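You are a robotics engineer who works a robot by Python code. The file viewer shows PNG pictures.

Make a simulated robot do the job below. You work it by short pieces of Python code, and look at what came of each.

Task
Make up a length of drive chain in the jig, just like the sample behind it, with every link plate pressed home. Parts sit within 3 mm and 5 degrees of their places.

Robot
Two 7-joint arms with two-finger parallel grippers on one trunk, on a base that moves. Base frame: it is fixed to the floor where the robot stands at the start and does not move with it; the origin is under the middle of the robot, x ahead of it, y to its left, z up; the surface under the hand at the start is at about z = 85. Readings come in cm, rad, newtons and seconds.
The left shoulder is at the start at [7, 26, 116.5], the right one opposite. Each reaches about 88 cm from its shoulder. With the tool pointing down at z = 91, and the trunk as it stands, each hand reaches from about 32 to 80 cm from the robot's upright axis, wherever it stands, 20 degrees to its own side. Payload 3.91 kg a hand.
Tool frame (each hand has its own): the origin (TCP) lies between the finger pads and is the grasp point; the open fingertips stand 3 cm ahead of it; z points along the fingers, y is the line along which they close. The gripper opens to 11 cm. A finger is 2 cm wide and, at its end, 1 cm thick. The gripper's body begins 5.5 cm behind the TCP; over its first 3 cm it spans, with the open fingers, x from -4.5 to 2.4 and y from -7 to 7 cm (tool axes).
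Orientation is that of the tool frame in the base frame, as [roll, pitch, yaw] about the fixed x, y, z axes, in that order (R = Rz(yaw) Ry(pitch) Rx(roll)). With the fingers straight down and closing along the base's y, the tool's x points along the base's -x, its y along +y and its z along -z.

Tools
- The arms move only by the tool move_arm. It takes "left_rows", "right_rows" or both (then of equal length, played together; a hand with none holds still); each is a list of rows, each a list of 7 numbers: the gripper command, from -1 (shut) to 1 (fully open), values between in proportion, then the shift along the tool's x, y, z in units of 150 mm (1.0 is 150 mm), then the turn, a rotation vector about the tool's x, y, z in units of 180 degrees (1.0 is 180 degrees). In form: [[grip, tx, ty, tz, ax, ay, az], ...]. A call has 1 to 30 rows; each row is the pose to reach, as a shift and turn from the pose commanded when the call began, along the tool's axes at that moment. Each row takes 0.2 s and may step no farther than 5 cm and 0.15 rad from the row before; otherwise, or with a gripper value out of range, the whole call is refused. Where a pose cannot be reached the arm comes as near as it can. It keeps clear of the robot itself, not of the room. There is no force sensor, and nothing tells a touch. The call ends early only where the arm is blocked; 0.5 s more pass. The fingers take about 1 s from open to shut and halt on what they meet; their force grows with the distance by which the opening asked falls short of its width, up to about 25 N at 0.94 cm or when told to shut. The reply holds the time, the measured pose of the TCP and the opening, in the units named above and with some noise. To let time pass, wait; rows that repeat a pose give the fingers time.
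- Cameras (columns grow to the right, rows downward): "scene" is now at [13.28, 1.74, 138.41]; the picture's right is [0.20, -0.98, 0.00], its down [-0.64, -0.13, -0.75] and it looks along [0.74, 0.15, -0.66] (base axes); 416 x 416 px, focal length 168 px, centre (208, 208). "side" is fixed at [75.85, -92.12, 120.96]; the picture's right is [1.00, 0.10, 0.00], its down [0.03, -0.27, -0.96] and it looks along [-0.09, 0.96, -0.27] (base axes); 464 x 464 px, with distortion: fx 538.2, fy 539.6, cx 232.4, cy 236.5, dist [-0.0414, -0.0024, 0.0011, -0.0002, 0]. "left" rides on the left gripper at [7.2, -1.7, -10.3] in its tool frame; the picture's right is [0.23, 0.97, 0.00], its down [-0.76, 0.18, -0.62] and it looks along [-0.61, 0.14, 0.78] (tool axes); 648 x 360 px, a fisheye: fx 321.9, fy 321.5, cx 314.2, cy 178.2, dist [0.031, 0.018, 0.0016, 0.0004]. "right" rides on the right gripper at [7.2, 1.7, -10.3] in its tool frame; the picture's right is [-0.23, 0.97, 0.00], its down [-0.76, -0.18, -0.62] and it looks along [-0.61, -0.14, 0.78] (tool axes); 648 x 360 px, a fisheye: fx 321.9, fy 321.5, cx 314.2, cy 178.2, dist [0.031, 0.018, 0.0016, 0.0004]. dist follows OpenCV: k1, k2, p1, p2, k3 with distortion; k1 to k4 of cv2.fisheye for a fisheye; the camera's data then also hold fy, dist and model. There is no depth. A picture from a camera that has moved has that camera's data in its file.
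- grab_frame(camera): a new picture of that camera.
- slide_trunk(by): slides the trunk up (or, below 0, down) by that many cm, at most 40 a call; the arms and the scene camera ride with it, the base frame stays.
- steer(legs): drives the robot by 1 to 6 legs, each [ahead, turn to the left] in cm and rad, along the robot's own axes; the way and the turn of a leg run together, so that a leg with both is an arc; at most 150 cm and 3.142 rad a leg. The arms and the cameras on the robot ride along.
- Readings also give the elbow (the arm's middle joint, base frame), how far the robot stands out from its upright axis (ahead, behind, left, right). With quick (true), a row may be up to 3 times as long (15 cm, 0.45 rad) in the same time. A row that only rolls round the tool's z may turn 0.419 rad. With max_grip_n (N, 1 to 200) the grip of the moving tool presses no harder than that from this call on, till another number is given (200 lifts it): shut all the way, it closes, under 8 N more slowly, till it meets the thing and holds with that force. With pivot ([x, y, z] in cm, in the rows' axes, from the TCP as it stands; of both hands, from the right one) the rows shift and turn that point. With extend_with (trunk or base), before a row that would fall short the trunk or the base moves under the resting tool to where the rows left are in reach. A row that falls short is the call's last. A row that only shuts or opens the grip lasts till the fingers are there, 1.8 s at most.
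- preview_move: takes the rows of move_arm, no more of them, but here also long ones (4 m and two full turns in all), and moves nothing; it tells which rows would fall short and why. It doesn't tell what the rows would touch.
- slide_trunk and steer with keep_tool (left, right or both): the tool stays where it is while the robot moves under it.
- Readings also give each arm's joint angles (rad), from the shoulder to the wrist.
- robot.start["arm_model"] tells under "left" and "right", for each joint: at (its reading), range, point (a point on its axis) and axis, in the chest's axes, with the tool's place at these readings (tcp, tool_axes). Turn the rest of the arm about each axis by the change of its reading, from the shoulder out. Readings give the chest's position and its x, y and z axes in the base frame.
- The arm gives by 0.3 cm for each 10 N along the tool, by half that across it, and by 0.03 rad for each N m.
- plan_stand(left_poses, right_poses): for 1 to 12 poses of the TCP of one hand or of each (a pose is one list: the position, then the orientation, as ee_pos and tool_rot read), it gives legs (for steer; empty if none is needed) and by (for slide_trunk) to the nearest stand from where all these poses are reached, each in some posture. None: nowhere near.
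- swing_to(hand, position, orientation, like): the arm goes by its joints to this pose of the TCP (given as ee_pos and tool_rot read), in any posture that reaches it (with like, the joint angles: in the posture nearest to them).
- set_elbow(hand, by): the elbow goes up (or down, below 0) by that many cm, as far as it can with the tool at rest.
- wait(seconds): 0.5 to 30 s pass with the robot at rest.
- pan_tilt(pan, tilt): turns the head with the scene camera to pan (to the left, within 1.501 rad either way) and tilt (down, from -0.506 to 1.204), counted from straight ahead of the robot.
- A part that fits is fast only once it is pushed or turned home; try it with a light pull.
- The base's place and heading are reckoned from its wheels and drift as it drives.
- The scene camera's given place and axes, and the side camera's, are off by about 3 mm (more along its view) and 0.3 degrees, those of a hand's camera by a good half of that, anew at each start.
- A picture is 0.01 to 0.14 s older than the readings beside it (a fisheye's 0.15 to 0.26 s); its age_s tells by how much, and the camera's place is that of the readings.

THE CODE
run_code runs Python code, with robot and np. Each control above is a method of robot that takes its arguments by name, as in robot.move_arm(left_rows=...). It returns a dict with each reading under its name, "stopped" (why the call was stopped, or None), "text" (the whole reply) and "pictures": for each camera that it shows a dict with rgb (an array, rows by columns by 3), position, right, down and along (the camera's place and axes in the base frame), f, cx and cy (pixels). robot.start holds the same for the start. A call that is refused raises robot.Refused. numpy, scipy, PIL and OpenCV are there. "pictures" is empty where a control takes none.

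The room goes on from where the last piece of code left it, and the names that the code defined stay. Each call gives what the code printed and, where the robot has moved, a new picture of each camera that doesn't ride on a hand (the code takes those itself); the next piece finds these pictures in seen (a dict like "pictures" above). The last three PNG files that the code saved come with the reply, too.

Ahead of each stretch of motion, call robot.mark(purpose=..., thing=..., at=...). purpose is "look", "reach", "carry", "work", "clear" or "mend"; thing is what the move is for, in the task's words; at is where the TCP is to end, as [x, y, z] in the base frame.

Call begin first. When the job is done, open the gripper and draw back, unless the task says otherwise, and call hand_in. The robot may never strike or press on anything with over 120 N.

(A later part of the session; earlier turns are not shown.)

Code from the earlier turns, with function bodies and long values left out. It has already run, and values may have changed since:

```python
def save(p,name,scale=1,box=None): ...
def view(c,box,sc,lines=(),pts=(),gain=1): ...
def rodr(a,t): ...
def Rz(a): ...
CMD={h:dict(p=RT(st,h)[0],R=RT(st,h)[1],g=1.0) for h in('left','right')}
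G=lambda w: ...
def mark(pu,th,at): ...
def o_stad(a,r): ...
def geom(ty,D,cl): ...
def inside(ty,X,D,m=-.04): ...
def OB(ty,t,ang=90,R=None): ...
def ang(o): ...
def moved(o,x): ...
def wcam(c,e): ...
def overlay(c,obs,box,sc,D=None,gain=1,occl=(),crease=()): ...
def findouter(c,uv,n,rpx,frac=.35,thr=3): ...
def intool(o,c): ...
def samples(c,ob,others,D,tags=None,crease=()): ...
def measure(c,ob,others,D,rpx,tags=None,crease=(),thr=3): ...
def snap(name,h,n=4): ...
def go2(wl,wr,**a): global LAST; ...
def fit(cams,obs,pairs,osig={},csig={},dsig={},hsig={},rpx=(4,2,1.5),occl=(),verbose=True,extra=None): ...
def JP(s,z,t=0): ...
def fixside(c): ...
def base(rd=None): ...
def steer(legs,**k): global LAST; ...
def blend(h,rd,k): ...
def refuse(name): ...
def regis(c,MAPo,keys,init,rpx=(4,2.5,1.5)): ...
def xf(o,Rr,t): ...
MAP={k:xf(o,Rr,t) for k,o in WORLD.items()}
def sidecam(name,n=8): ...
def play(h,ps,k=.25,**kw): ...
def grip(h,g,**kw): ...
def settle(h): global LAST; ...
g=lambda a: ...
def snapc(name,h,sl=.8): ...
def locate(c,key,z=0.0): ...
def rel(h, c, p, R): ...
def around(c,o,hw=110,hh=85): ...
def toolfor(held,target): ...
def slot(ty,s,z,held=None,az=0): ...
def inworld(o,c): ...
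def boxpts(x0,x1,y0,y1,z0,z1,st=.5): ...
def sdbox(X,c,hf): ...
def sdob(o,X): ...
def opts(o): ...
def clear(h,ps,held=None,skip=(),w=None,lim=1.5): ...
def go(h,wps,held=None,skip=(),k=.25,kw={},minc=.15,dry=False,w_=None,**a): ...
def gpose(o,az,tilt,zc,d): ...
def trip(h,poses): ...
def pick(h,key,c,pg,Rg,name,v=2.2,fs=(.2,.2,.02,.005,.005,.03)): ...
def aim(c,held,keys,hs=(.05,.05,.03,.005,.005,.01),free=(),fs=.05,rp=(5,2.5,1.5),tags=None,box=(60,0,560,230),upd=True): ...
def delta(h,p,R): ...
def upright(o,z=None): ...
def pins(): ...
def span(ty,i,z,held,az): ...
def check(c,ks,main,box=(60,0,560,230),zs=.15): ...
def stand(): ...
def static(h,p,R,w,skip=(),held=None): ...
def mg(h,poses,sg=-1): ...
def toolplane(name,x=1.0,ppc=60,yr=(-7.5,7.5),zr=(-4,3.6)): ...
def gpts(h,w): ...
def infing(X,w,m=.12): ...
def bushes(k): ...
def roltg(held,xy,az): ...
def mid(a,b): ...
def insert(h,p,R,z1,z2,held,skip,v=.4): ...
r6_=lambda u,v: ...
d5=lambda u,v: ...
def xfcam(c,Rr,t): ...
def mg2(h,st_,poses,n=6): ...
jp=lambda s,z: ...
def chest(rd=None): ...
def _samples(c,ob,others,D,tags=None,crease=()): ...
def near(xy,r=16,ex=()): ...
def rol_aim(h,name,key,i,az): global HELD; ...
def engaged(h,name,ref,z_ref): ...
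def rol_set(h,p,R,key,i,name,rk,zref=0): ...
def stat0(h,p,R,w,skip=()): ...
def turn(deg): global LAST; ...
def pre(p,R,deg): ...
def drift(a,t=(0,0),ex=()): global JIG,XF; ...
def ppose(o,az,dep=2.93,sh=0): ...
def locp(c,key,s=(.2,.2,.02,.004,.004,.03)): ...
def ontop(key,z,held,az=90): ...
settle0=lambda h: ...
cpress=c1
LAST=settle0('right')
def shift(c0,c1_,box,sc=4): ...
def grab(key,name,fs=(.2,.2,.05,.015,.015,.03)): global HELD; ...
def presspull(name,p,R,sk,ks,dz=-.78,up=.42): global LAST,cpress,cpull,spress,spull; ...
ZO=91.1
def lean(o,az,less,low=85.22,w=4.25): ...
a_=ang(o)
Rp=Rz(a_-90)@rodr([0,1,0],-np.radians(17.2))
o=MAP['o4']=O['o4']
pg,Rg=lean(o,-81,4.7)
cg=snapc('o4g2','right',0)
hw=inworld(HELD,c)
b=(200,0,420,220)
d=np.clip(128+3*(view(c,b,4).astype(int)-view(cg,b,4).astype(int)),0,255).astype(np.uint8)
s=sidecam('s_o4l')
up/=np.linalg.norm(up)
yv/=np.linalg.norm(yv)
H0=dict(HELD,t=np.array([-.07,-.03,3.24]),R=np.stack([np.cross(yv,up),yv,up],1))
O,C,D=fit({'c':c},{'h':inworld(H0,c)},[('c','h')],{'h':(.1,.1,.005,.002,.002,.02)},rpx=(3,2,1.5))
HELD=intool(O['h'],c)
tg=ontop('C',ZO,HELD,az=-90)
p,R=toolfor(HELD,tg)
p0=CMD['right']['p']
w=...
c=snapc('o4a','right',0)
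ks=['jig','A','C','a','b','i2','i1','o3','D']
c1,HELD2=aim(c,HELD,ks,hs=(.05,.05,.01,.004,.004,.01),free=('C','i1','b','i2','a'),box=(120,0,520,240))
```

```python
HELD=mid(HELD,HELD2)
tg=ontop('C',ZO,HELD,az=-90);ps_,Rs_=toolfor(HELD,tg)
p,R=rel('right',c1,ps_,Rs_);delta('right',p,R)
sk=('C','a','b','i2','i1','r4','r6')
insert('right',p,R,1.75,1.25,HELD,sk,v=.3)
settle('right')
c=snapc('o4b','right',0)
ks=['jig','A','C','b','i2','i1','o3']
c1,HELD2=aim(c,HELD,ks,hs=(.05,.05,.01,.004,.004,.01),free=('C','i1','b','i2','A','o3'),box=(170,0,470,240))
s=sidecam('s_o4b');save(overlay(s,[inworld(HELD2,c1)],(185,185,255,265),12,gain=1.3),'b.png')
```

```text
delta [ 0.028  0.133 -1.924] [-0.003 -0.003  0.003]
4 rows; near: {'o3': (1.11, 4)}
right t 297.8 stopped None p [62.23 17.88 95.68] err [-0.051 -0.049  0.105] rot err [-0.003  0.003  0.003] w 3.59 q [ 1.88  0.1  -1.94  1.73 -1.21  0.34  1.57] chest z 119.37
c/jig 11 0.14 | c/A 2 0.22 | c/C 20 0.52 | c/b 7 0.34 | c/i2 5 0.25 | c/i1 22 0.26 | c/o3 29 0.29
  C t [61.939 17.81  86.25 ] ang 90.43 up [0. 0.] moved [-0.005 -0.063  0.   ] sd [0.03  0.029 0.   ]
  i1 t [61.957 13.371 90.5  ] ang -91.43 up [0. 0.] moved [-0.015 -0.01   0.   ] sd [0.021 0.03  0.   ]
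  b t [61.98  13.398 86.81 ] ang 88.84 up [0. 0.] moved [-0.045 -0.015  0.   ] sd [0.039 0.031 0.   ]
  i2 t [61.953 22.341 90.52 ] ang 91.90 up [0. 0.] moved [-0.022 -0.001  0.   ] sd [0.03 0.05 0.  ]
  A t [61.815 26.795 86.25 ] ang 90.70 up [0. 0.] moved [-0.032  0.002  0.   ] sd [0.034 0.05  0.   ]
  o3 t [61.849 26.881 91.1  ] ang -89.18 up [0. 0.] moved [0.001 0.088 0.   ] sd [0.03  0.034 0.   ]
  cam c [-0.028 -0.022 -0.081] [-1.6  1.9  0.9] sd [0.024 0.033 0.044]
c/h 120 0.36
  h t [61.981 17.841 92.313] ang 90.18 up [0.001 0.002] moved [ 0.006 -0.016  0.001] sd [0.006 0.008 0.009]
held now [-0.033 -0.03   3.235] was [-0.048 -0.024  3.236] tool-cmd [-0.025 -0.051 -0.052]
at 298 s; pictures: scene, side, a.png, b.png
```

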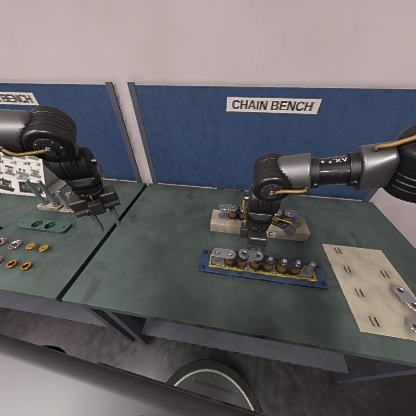

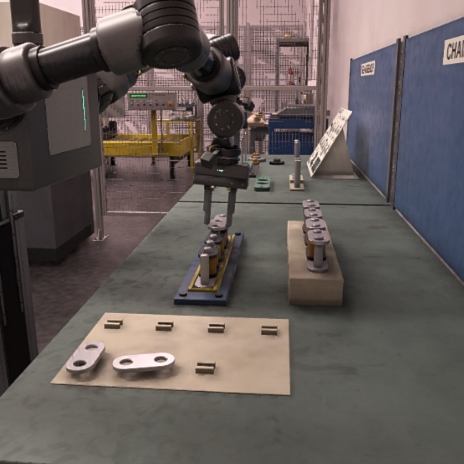

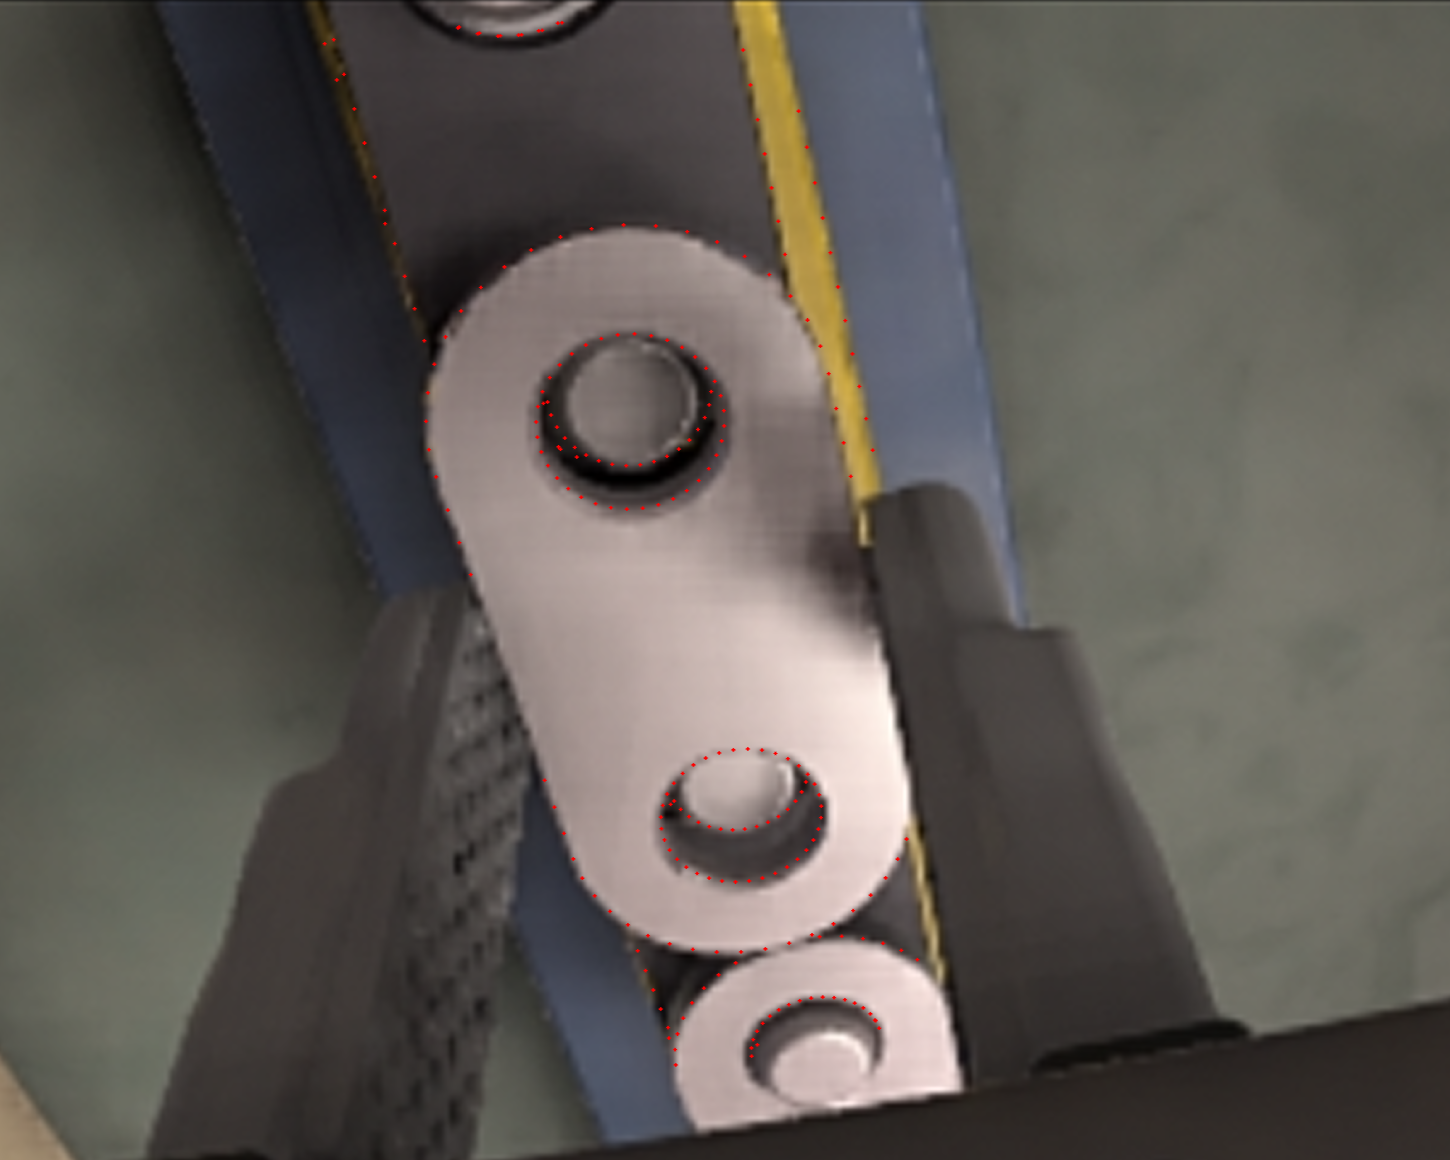

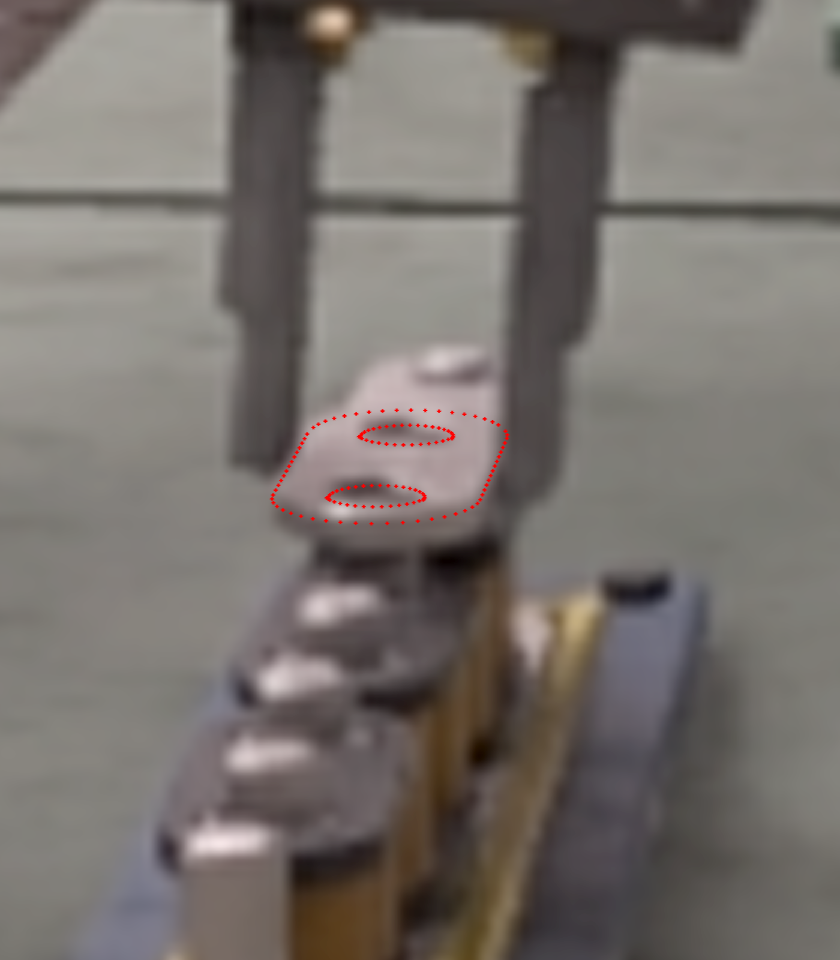

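```python
HELD=mid(HELD,HELD2)
tg=ontop('C',ZO,HELD,az=-90);ps_,Rs_=toolfor(HELD,tg)
p,R=rel('right',c1,ps_,Rs_);delta('right',p,R)
mark('work','outer link plate',p)
presspull('o4',p,R,sk,ks,dz=-.8,up=.45)
for n,b in dict(pin=(284,70,316,106),pin2=(310,156,338,188),prev=(255,0,295,18),plate=(280,42,320,54)).items(): print(n,shift(cpress,cpull,b))
```

```text
delta [-0.043 -0.05  -1.212] [ 0.003 -0.001  0.003]
9 rows; near: {'o3': (0.94, 6), 'r1': (1.19, 9), 'r5': (1.26, 9)}
right t 300.3 stopped None p [62.1  17.98 94.47] err [-0.128  0.114  0.892] rot err [ 0.002 -0.009  0.003] w 3.59 q [ 1.85  0.1  -1.95  1.74 -1.19  0.3   1.57] chest z 119.33
c/jig 10 0.10 | c/A 0 -1.00 | c/C 43 0.57 | c/b 7 0.31 | c/i2 7 0.55 | c/i1 25 0.23 | c/o3 12 0.30
  cam c [-0.016 -0.034  0.182] [ 1.  -0.2  1.8] sd [0.01  0.012 0.023]
c/h 88 0.26
  h t [61.956 17.878 91.07 ] ang 90.13 up [-0.012 -0.012] moved [-0.002 -0.033  0.02 ] sd [0.007 0.013 0.027]
held now [-0.011 -0.024  3.216] was [-0.041 -0.027  3.236] tool-cmd [-0.036  0.029  0.7  ]
plate z by tool [61.957 17.907 91.05 ]
4 rows; near: {'r5': (1.26, 1), 'r1': (1.19, 1), 'o3': (0.95, 2)}
right t 301.3 stopped None p [62.12 17.98 94.48] err [-0.108  0.114 -0.348] rot err [ 0.001 -0.005  0.002] w 3.59 q [ 1.85  0.1  -1.94  1.74 -1.2   0.3   1.58] chest z 119.24
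pin (array([0.04, 0.02], dtype=float32), 0.997)
pin2 (array([-0.08,  0.09], dtype=float32), 0.992)
prev (array([ 0.13, -0.03], dtype=float32), 0.997)
plate (array([ 0.02, -0.01], dtype=float32), 0.999)
at 301 s; pictures: scene, side, a.png, b.png, c.png
```

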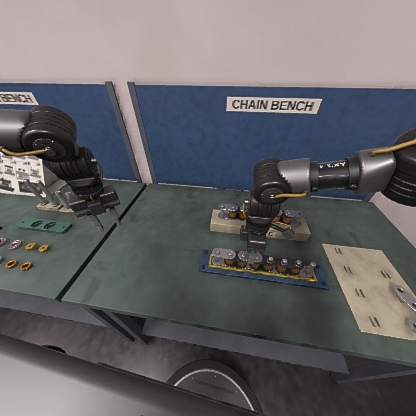

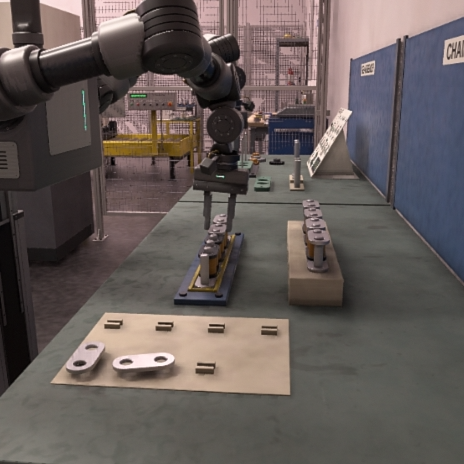

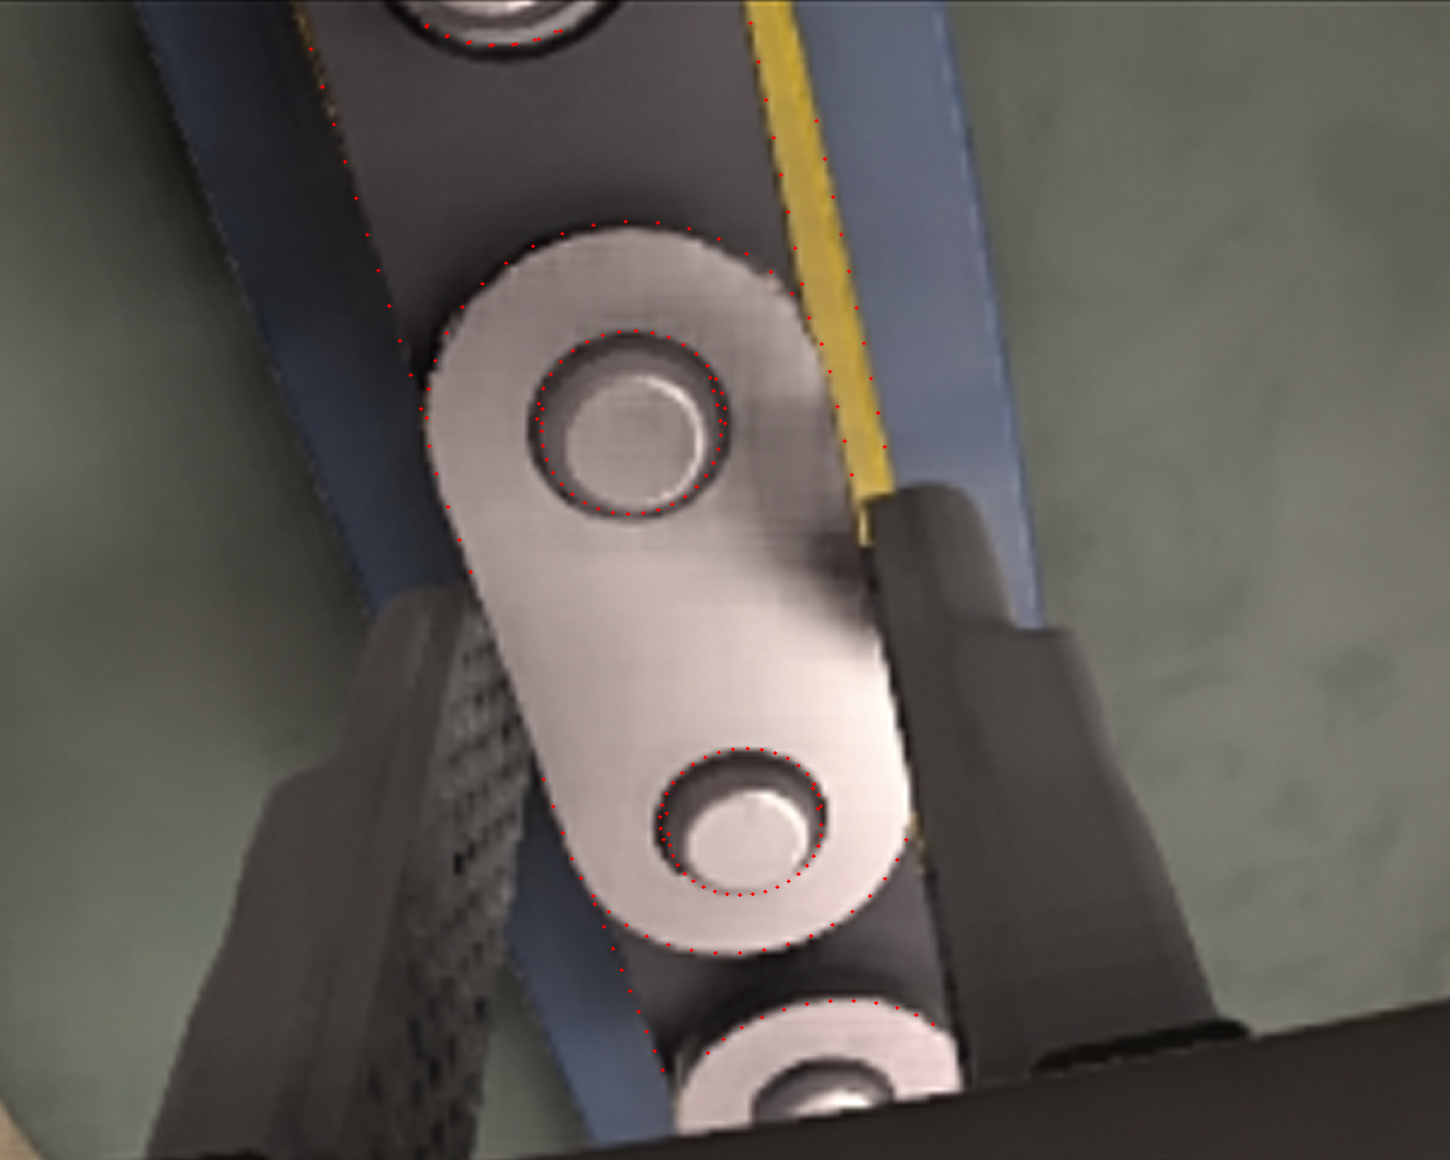

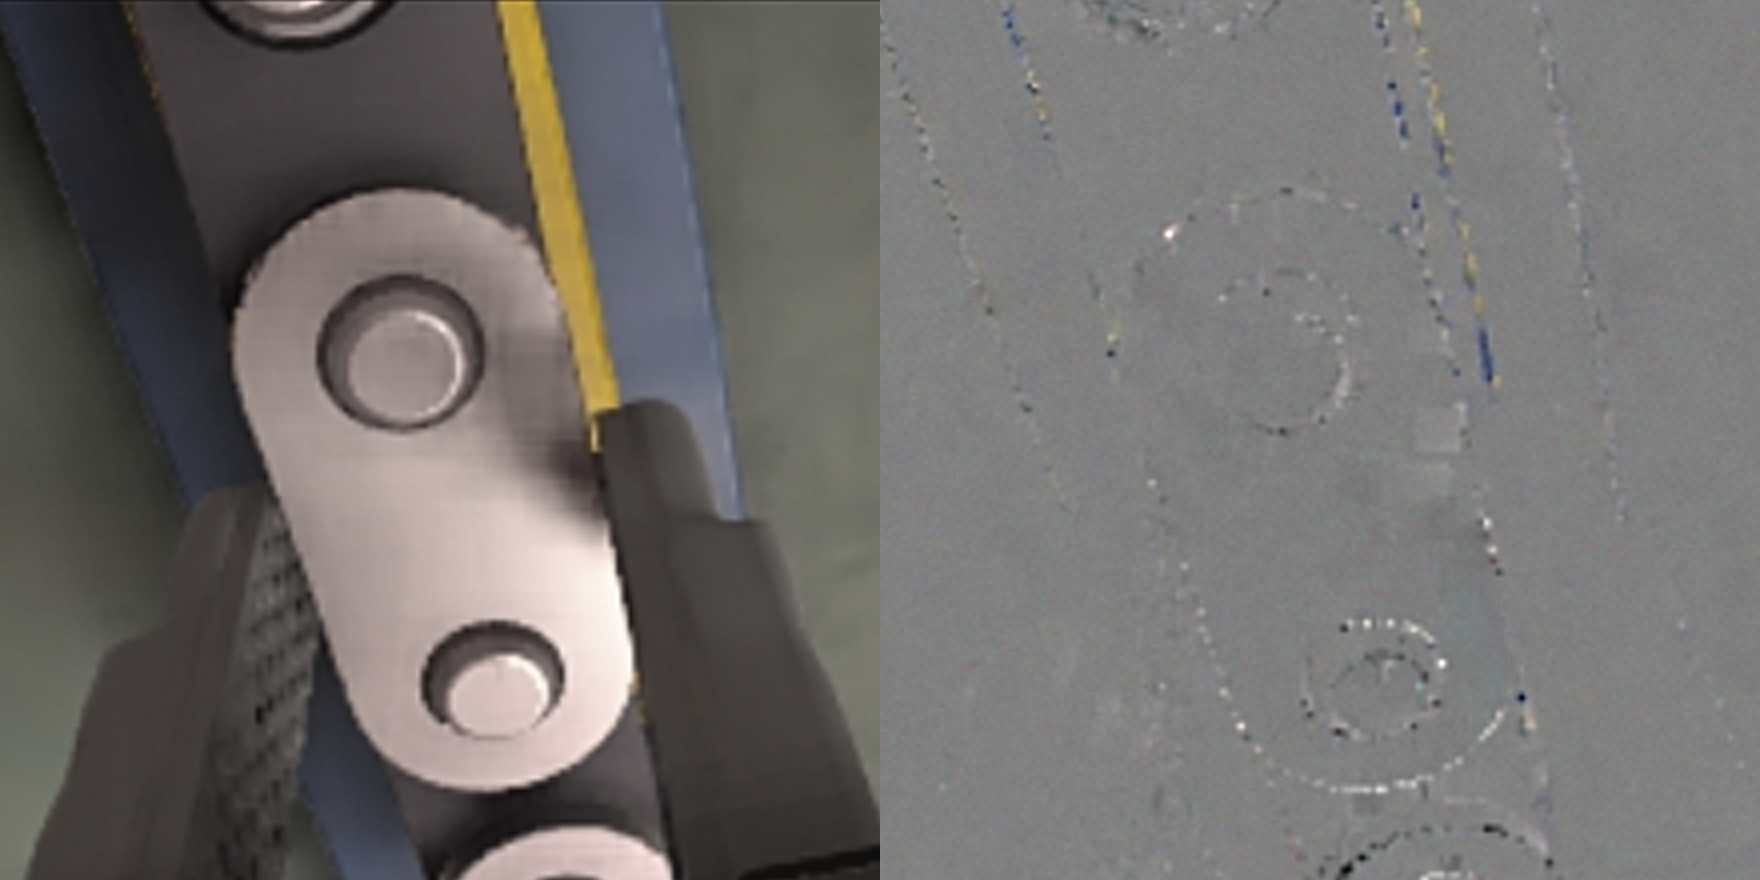

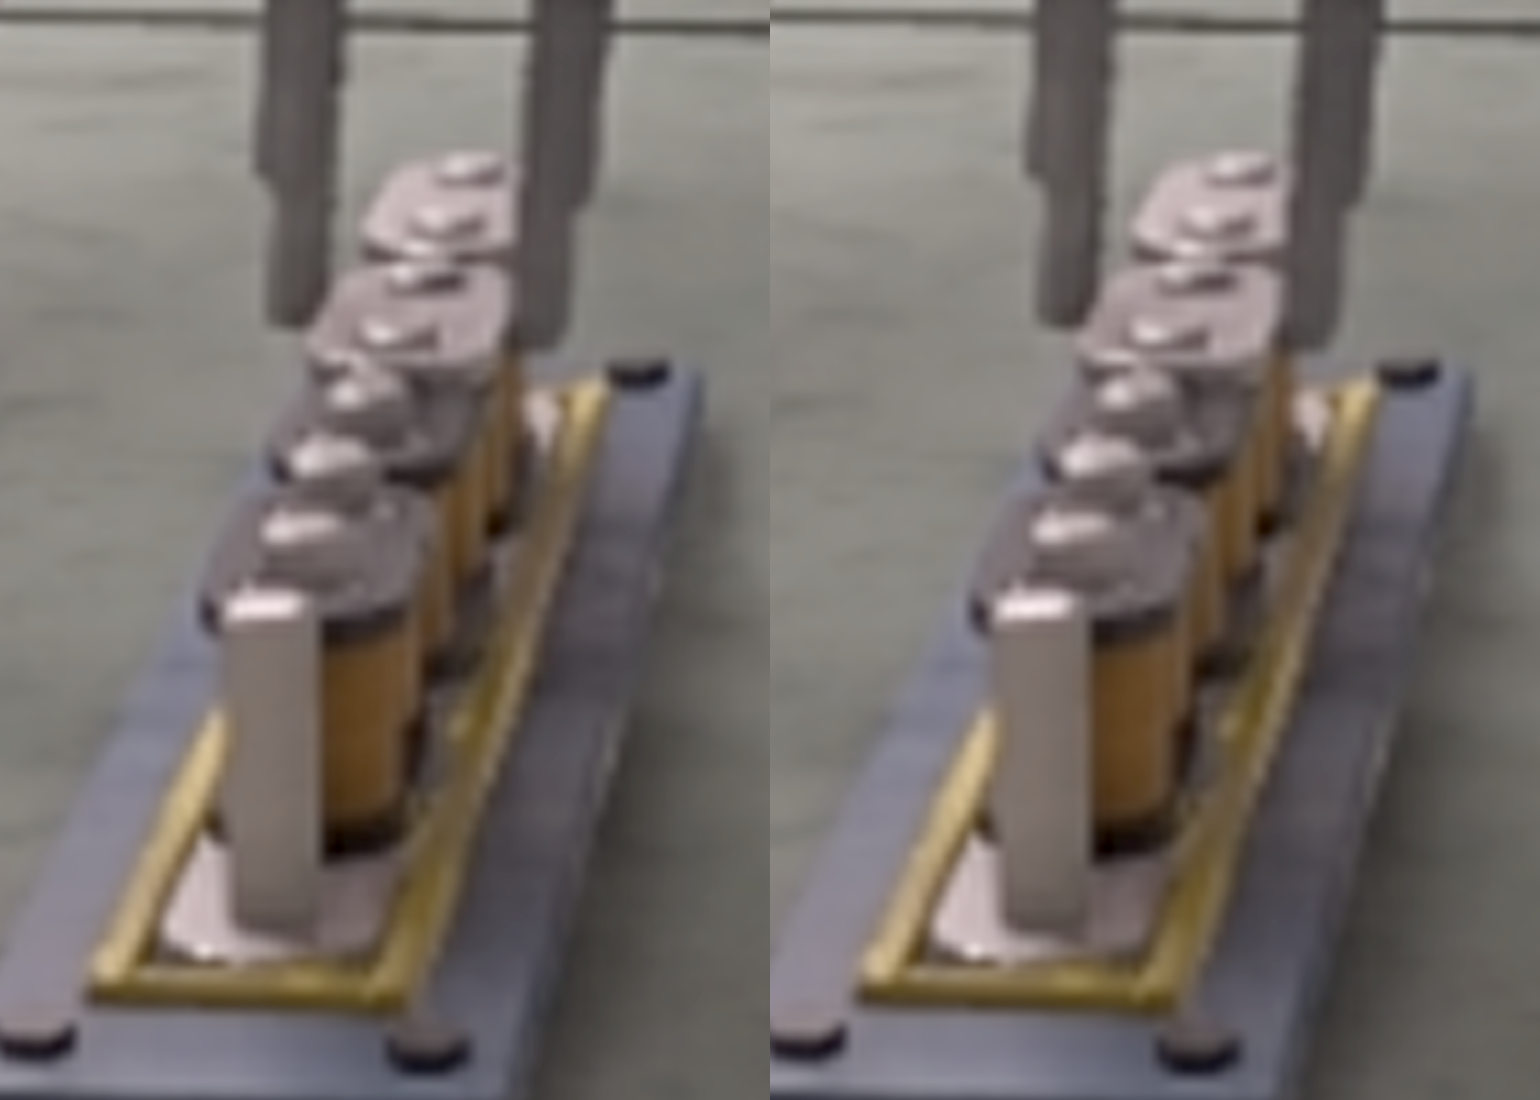

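```python
mark('clear','outer link plate',p+[0,0,3.2])
go('right',[dict(p=p+[0,0,-.12],v=.6)],HELD,sk,k=0)
grip('right',G(4.6))
MAP['o4']=ontop('C',ZO,HELD)
o=MAP['o1'];pg,Rg=ppose(o,-89,dep=2.95)
mark('reach','outer link plate',pg)
w=[dict(p=p+[.2,0,3.0],v=2.5),dict(p=[61,10,99.5]),dict(p=[57,-8,98.5],R=Rg),dict(p=pg+[1,5,6.5]),dict(p=pg+[0,0,4.0]),dict(p=pg+[0,0,2.0],v=1.3)]
go('right',w,skip=('o4',))
settle('right')
c=snapc('o1h','right',0)
O,C,D=fit({'c':c},{'o1':MAP['o1']},[('c','o1')],{'o1':(.3,.3,.01,.004,.004,.03)},{'c':[0,0,.02,0,0,0]},rpx=(4,2,1.5));o=MAP['o1']=O['o1'];c1=C['c']
save(overlay(c1,[o],around(c,o),6),'a.png')
```

```text
3 rows; near: {'o3': (0.95, 2), 'r5': (1.42, 3), 'r1': (1.4, 3)}
right t 302.0 stopped None p [62.06 17.96 94.47] err [-0.168  0.094  0.212] rot err [-0.    -0.01   0.001] w 3.59 q [ 1.85  0.1  -1.94  1.74 -1.2   0.3   1.58] chest z 119.47
right t 302.8 stopped None p [62.22 17.88 94.37] err [-0.008  0.014  0.112] rot err [-0.001  0.003  0.004] w 4.56 q [ 1.85  0.1  -1.94  1.74 -1.2   0.3   1.57] chest z 119.44
17 rows; near: {'i2': (0.9, 1), 'i1': (0.9, 1), 'o1': (1.47, 17)}
right t 306.5 stopped None p [ 50.27 -29.48  90.87] err [ 0.039 -0.004 -0.16 ] rot err [-0.002  0.002 -0.   ] w 4.56 q [ 2.08  1.35 -2.27  1.94 -1.35  0.03  0.5 ] chest z 119.22
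c/o1 139 0.49
  o1 t [ 50.202 -29.556  86.073] ang 90.63 up [0.    0.003] moved [-0.029 -0.078 -0.007] sd [0.007 0.01  0.01 ]
  cam c [0.    0.    0.028] [0. 0. 0.] sd [0.    0.    0.018]
at 307 s; pictures: scene, side, a.png
```

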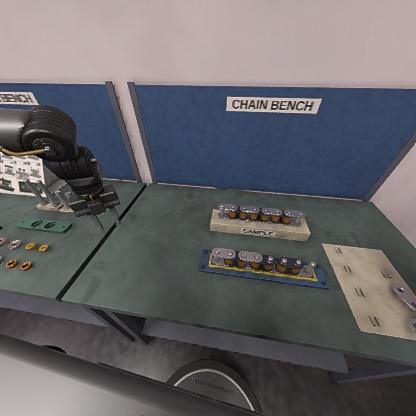

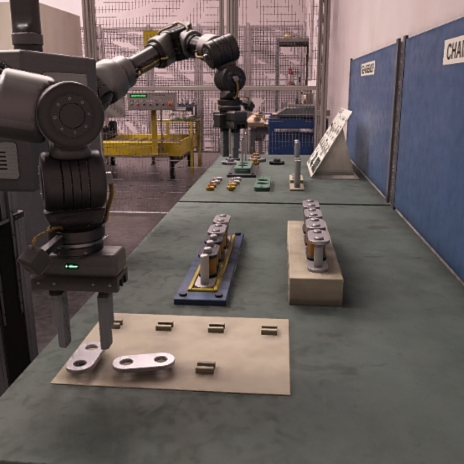

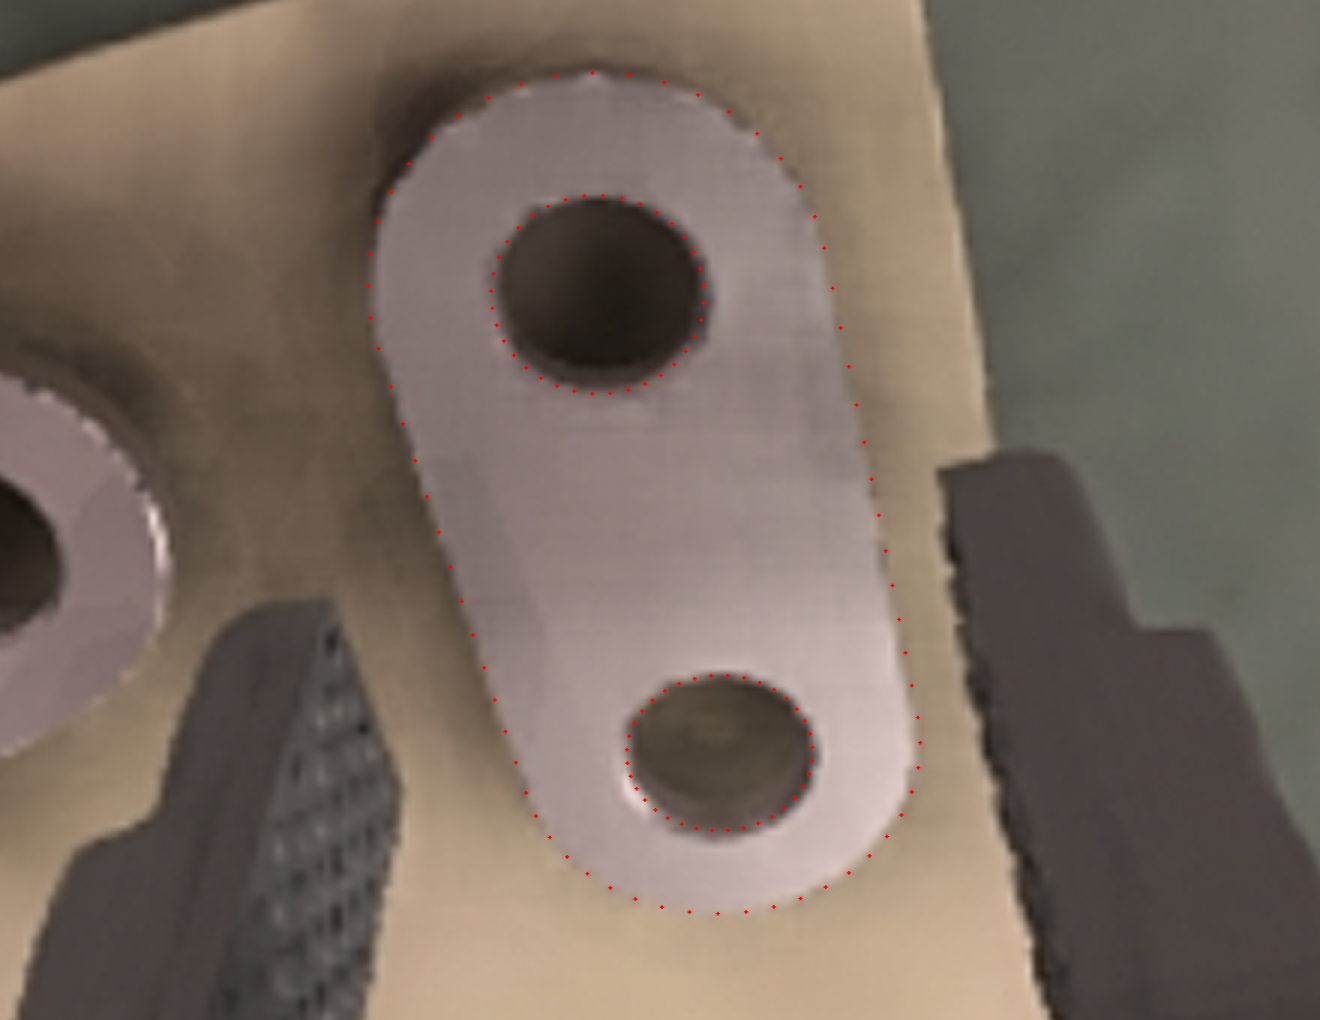

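```python
pg,Rg=ppose(o,-89,dep=2.92)
p,R=rel('right',c1,pg,Rg);delta('right',p,R)
go('right',[dict(p=p-R[:,2]*.9,R=R,v=1.2),dict(p=p,v=.8)],skip=('o1',),minc=.1)
grab('o1','o1g',fs=(.2,.2,.03,.006,.006,.03))
assert 3.45<LAST['right_grip_width']<3.65 and np.linalg.norm(HELD['t']-[0,0,2.92])<.3
MAP.pop('o1')
tg=ontop('D',ZO,HELD,az=-90);p,R=toolfor(HELD,tg)
mark('carry','outer link plate',p)
p0=CMD['right']['p']
w=[dict(p=p0+[0,0,1.8],v=1.8),dict(p=p0+[3.5,11,7],R=R),dict(p=p+[-2,-12,5.2]),dict(p=p+[0,-3,4.9]),dict(p=p+[0,0,4.1],v=3),dict(p=p+[0,0,1.9],v=.9)]
go('right',w,HELD)
settle('right')
c=snapc('o1a','right',0)
ks=['jig','D','C','c','b','i3','i1','o4']
c1,HELD2=aim(c,HELD,ks,hs=(.05,.05,.02,.006,.006,.01),free=('D','C','i1','i3','c','o4'),box=(120,0,520,240))
```

```text
delta [-0.062 -0.084 -1.958] [-0.001  0.     0.001]
4 rows; near: {'o2': (0.83, 3), 'table': (1.0, 4)}
right t 308.2 stopped None p [ 50.06 -29.6   88.91] err [-0.124 -0.036 -0.096] rot err [ 0.     0.001 -0.001] w 4.56 q [ 2.03  1.35 -2.28  1.93 -1.3  -0.    0.49] chest z 119.22
right t 309.3 stopped None p [ 50.06 -29.46  88.89] err [-0.093  0.113 -0.092] rot err [ 0.     0.001 -0.003] w 3.56 q [ 2.03  1.35 -2.28  1.93 -1.3  -0.    0.49] chest z 119.22
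c/o1 120 0.39
  o1 t [ 50.106 -29.443  86.045] ang 90.50 up [-0.     0.005] moved [-0.096  0.114 -0.028] sd [0.008 0.014 0.027]
  cam c [0.    0.    0.077] [0. 0. 0.] sd [0.    0.    0.033]
held [-0.069  0.001  2.951] [-0.003  0.001 -1.   ] [-1.    -0.     0.003]
16 rows; near: {'table': (1.27, 1), 'o2': (1.4, 1), 'D': (0.86, 16)}
right t 312.7 stopped None p [61.8   8.91 96.05] err [-0.237 -0.019  0.099] rot err [ 0.001 -0.001  0.005] w 3.56 q [ 1.91  0.35 -1.97  1.96 -1.19  0.19  1.52] chest z 119.45
c/jig 12 0.18 | c/D 19 0.30 | c/C 13 0.84 | c/c 5 0.20 | c/b 0 -1.00 | c/i3 23 0.28 | c/i1 2 0.03 | c/o4 19 0.55
  D t [61.988  9.023 86.25 ] ang 90.40 up [0. 0.] moved [-0.043  0.017  0.   ] sd [0.026 0.028 0.   ]
  C t [61.927 17.826 86.25 ] ang 90.39 up [0. 0.] moved [-0.012  0.017  0.   ] sd [0.032 0.043 0.   ]
  i1 t [61.963 13.371 90.5  ] ang -91.45 up [0. 0.] moved [ 0.006 -0.     0.   ] sd [0.031 0.05  0.   ]
  i3 t [62.018  4.628 90.5  ] ang -89.11 up [0. 0.] moved [-0.054 -0.043  0.   ] sd [0.021 0.03  0.   ]
  c t [62.054  4.642 86.81 ] ang 91.10 up [0. 0.] moved [-0.018 -0.029  0.   ] sd [0.04 0.03 0.  ]
  o4 t [61.93 17.84 91.1 ] ang -89.62 up [0. 0.] moved [-0.009  0.03   0.   ] sd [0.03 0.04 0.  ]
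  cam c [ 0.006  0.113 -0.067] [-2.   2.   3.2] sd [0.025 0.034 0.043]
c/h 120 0.40
  h t [61.887  9.098 93.054] ang 90.78 up [-0.001 -0.001] moved [-0.009 -0.004  0.002] sd [0.007 0.01  0.017]
held now [-0.066  0.009  2.949] was [-0.069  0.001  2.951] tool-cmd [-0.041  0.108  0.007]
at 313 s; pictures: scene, side, a.png
```

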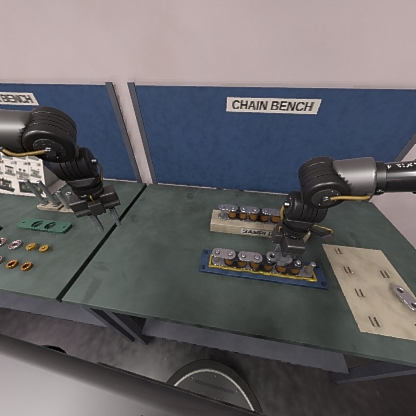

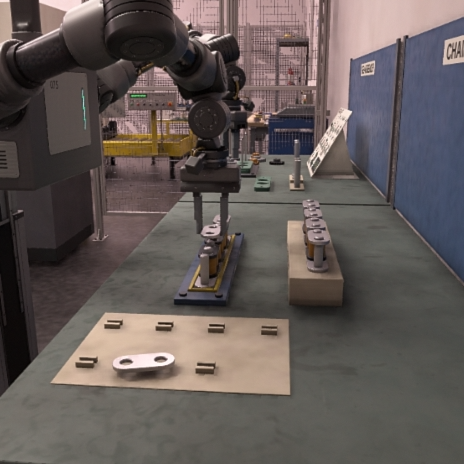

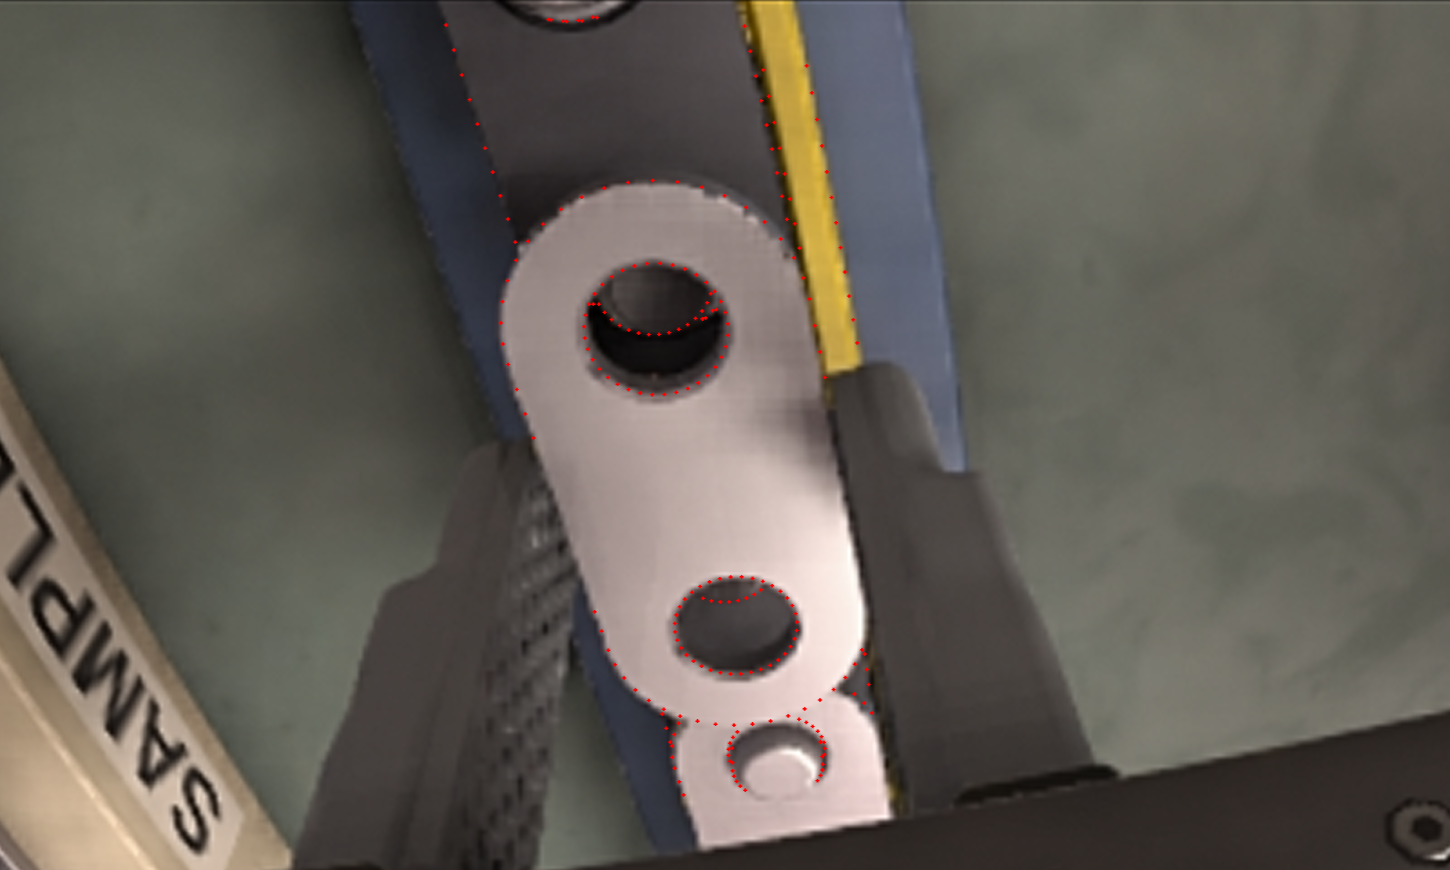

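```python
HELD=mid(HELD,HELD2)
tg=ontop('D',ZO,HELD,az=-90);ps_,Rs_=toolfor(HELD,tg)
p,R=rel('right',c1,ps_,Rs_);p=p+[-.04,0,0];delta('right',p,R)
sk=('D','c','b','i3','i1','r5','r2')
insert('right',p,R,1.75,1.25,HELD,sk,v=.3)
settle('right')
c=snapc('o1b','right',0)
ks=['jig','D','c','i3','i1','o4']
c1,HELD2=aim(c,HELD,ks,hs=(.05,.05,.02,.006,.006,.01),free=('D','i1','i3','c','o4'),box=(170,0,470,240))
```

```text
delta [ 0.057 -0.076 -1.953] [-0.    -0.    -0.009]
4 rows; near: {'o4': (1.15, 4)}
right t 314.3 stopped None p [62.13  8.85 95.32] err [0.127 0.007 0.027] rot err [ 0.002 -0.     0.002] w 3.56 q [ 1.89  0.35 -1.97  1.95 -1.19  0.18  1.52] chest z 119.45
c/jig 11 0.12 | c/D 20 0.78 | c/c 7 0.14 | c/i3 23 0.25 | c/i1 7 0.85 | c/o4 24 0.35
  D t [61.956  8.976 86.25 ] ang 90.45 up [0. 0.] moved [-0.032 -0.047  0.   ] sd [0.025 0.029 0.   ]
  i1 t [61.948 13.36  90.5  ] ang -91.41 up [0. 0.] moved [-0.015 -0.011  0.   ] sd [0.035 0.041 0.   ]
  i3 t [62.014  4.59  90.5  ] ang -89.21 up [0. 0.] moved [-0.004 -0.039  0.   ] sd [0.02 0.03 0.  ]
  c t [62.015  4.613 86.81 ] ang 90.97 up [0. 0.] moved [-0.039 -0.029  0.   ] sd [0.034 0.03  0.   ]
  o4 t [61.938 17.962 91.1  ] ang -89.60 up [0. 0.] moved [0.008 0.123 0.   ] sd [0.032 0.032 0.   ]
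  cam c [-0.05   0.046 -0.053] [-2.   1.2  1.2] sd [0.024 0.034 0.041]
c/h 117 0.49
  h t [62.006  8.995 92.318] ang 90.22 up [-0.003 -0.001] moved [ 0.002  0.001 -0.005] sd [0.007 0.01  0.017]
held now [-0.068  0.002  2.955] was [-0.067  0.005  2.95 ] tool-cmd [-0.015  0.077 -0.026]
at 315 s; pictures: scene, side, a.png
```

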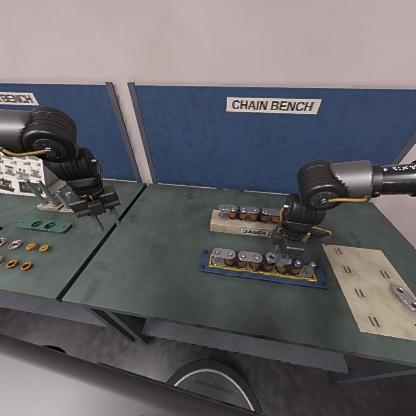

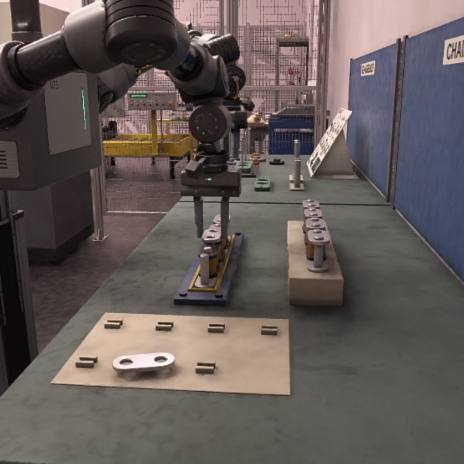

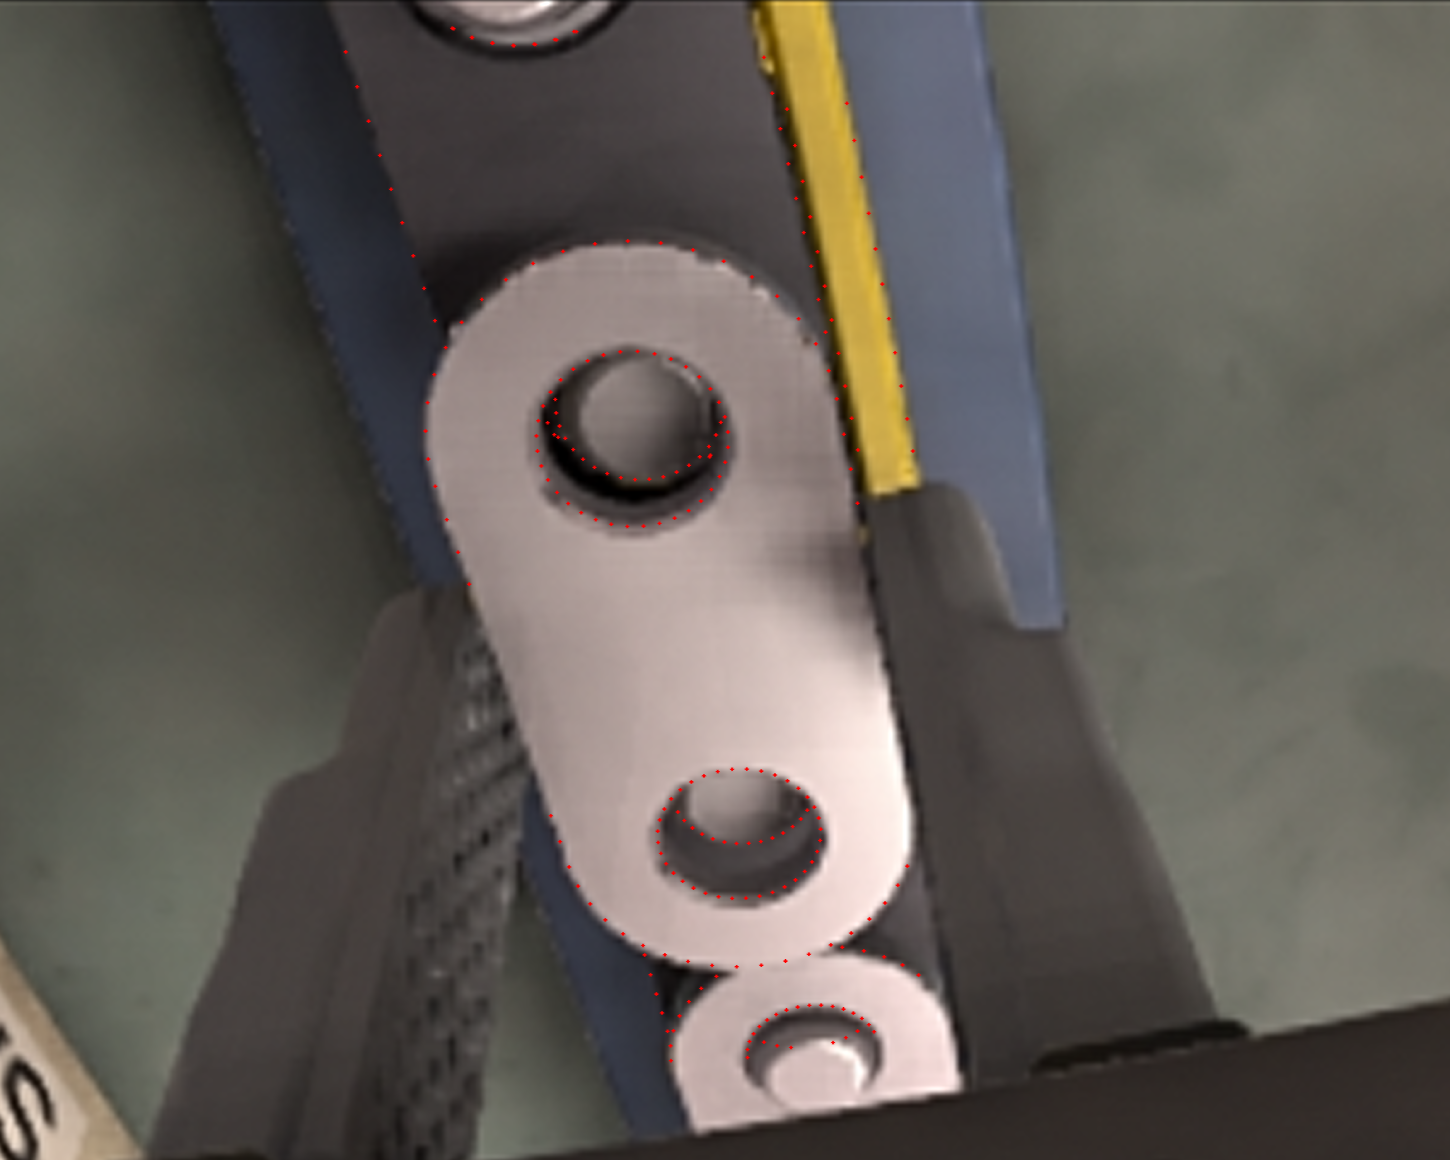

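```python
HELD=mid(HELD,HELD2)
tg=ontop('D',ZO,HELD,az=-90);ps_,Rs_=toolfor(HELD,tg)
p,R=rel('right',c1,ps_,Rs_);p=p+[0,.02,0];delta('right',p,R)
mark('work','outer link plate',p)
presspull('o1',p,R,sk,ks,dz=-.8,up=.5)
for n,b in dict(pin=(284,70,316,106),pin2=(310,156,338,188),prev=(255,0,295,18),plate=(280,44,320,56)).items(): print(n,shift(cpress,cpull,b))
```

```text
delta [-0.043  0.004 -1.22 ] [-0.001  0.002  0.003]
9 rows; near: {'o4': (0.99, 8), 'r3': (1.13, 9), 'r6': (1.18, 9)}
right t 316.7 stopped None p [62.05  9.09 94.18] err [0.064 0.243 0.902] rot err [-0.002 -0.002 -0.004] w 3.56 q [ 1.87  0.34 -1.98  1.94 -1.18  0.15  1.51] chest z 119.42
c/jig 10 0.08 | c/D 46 0.79 | c/c 14 0.18 | c/i3 24 0.25 | c/i1 6 1.06 | c/o4 10 0.17
  cam c [-0.051  0.071  0.088] [-0.1 -0.4 -0.9] sd [0.011 0.009 0.022]
c/h 79 0.36
  h t [61.963  9.149 90.971] ang 89.95 up [-0.007 -0.002] moved [0.006 0.015 0.001] sd [0.009 0.013 0.027]
held now [-0.084 -0.005  2.951] was [-0.068  0.003  2.953] tool-cmd [-0.026  0.213  0.644]
plate z by tool [61.955  9.133 90.97 ]
5 rows; near: {'r6': (1.18, 1), 'r3': (1.13, 1), 'o4': (0.99, 5)}
right t 317.8 stopped None p [62.05  8.98 94.13] err [ 0.064  0.133 -0.448] rot err [ 0.002  0.001 -0.   ] w 3.56 q [ 1.87  0.35 -1.98  1.95 -1.19  0.16  1.52] chest z 119.43
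pin (array([-0.01,  0.01], dtype=float32), 0.999)
pin2 (array([0.05, 0.03], dtype=float32), 0.998)
prev (array([0.92, 0.45], dtype=float32), 0.973)
plate (array([-0.01,  0.01], dtype=float32), 0.999)
at 318 s; pictures: scene, side, a.png, b.png, c.png
```

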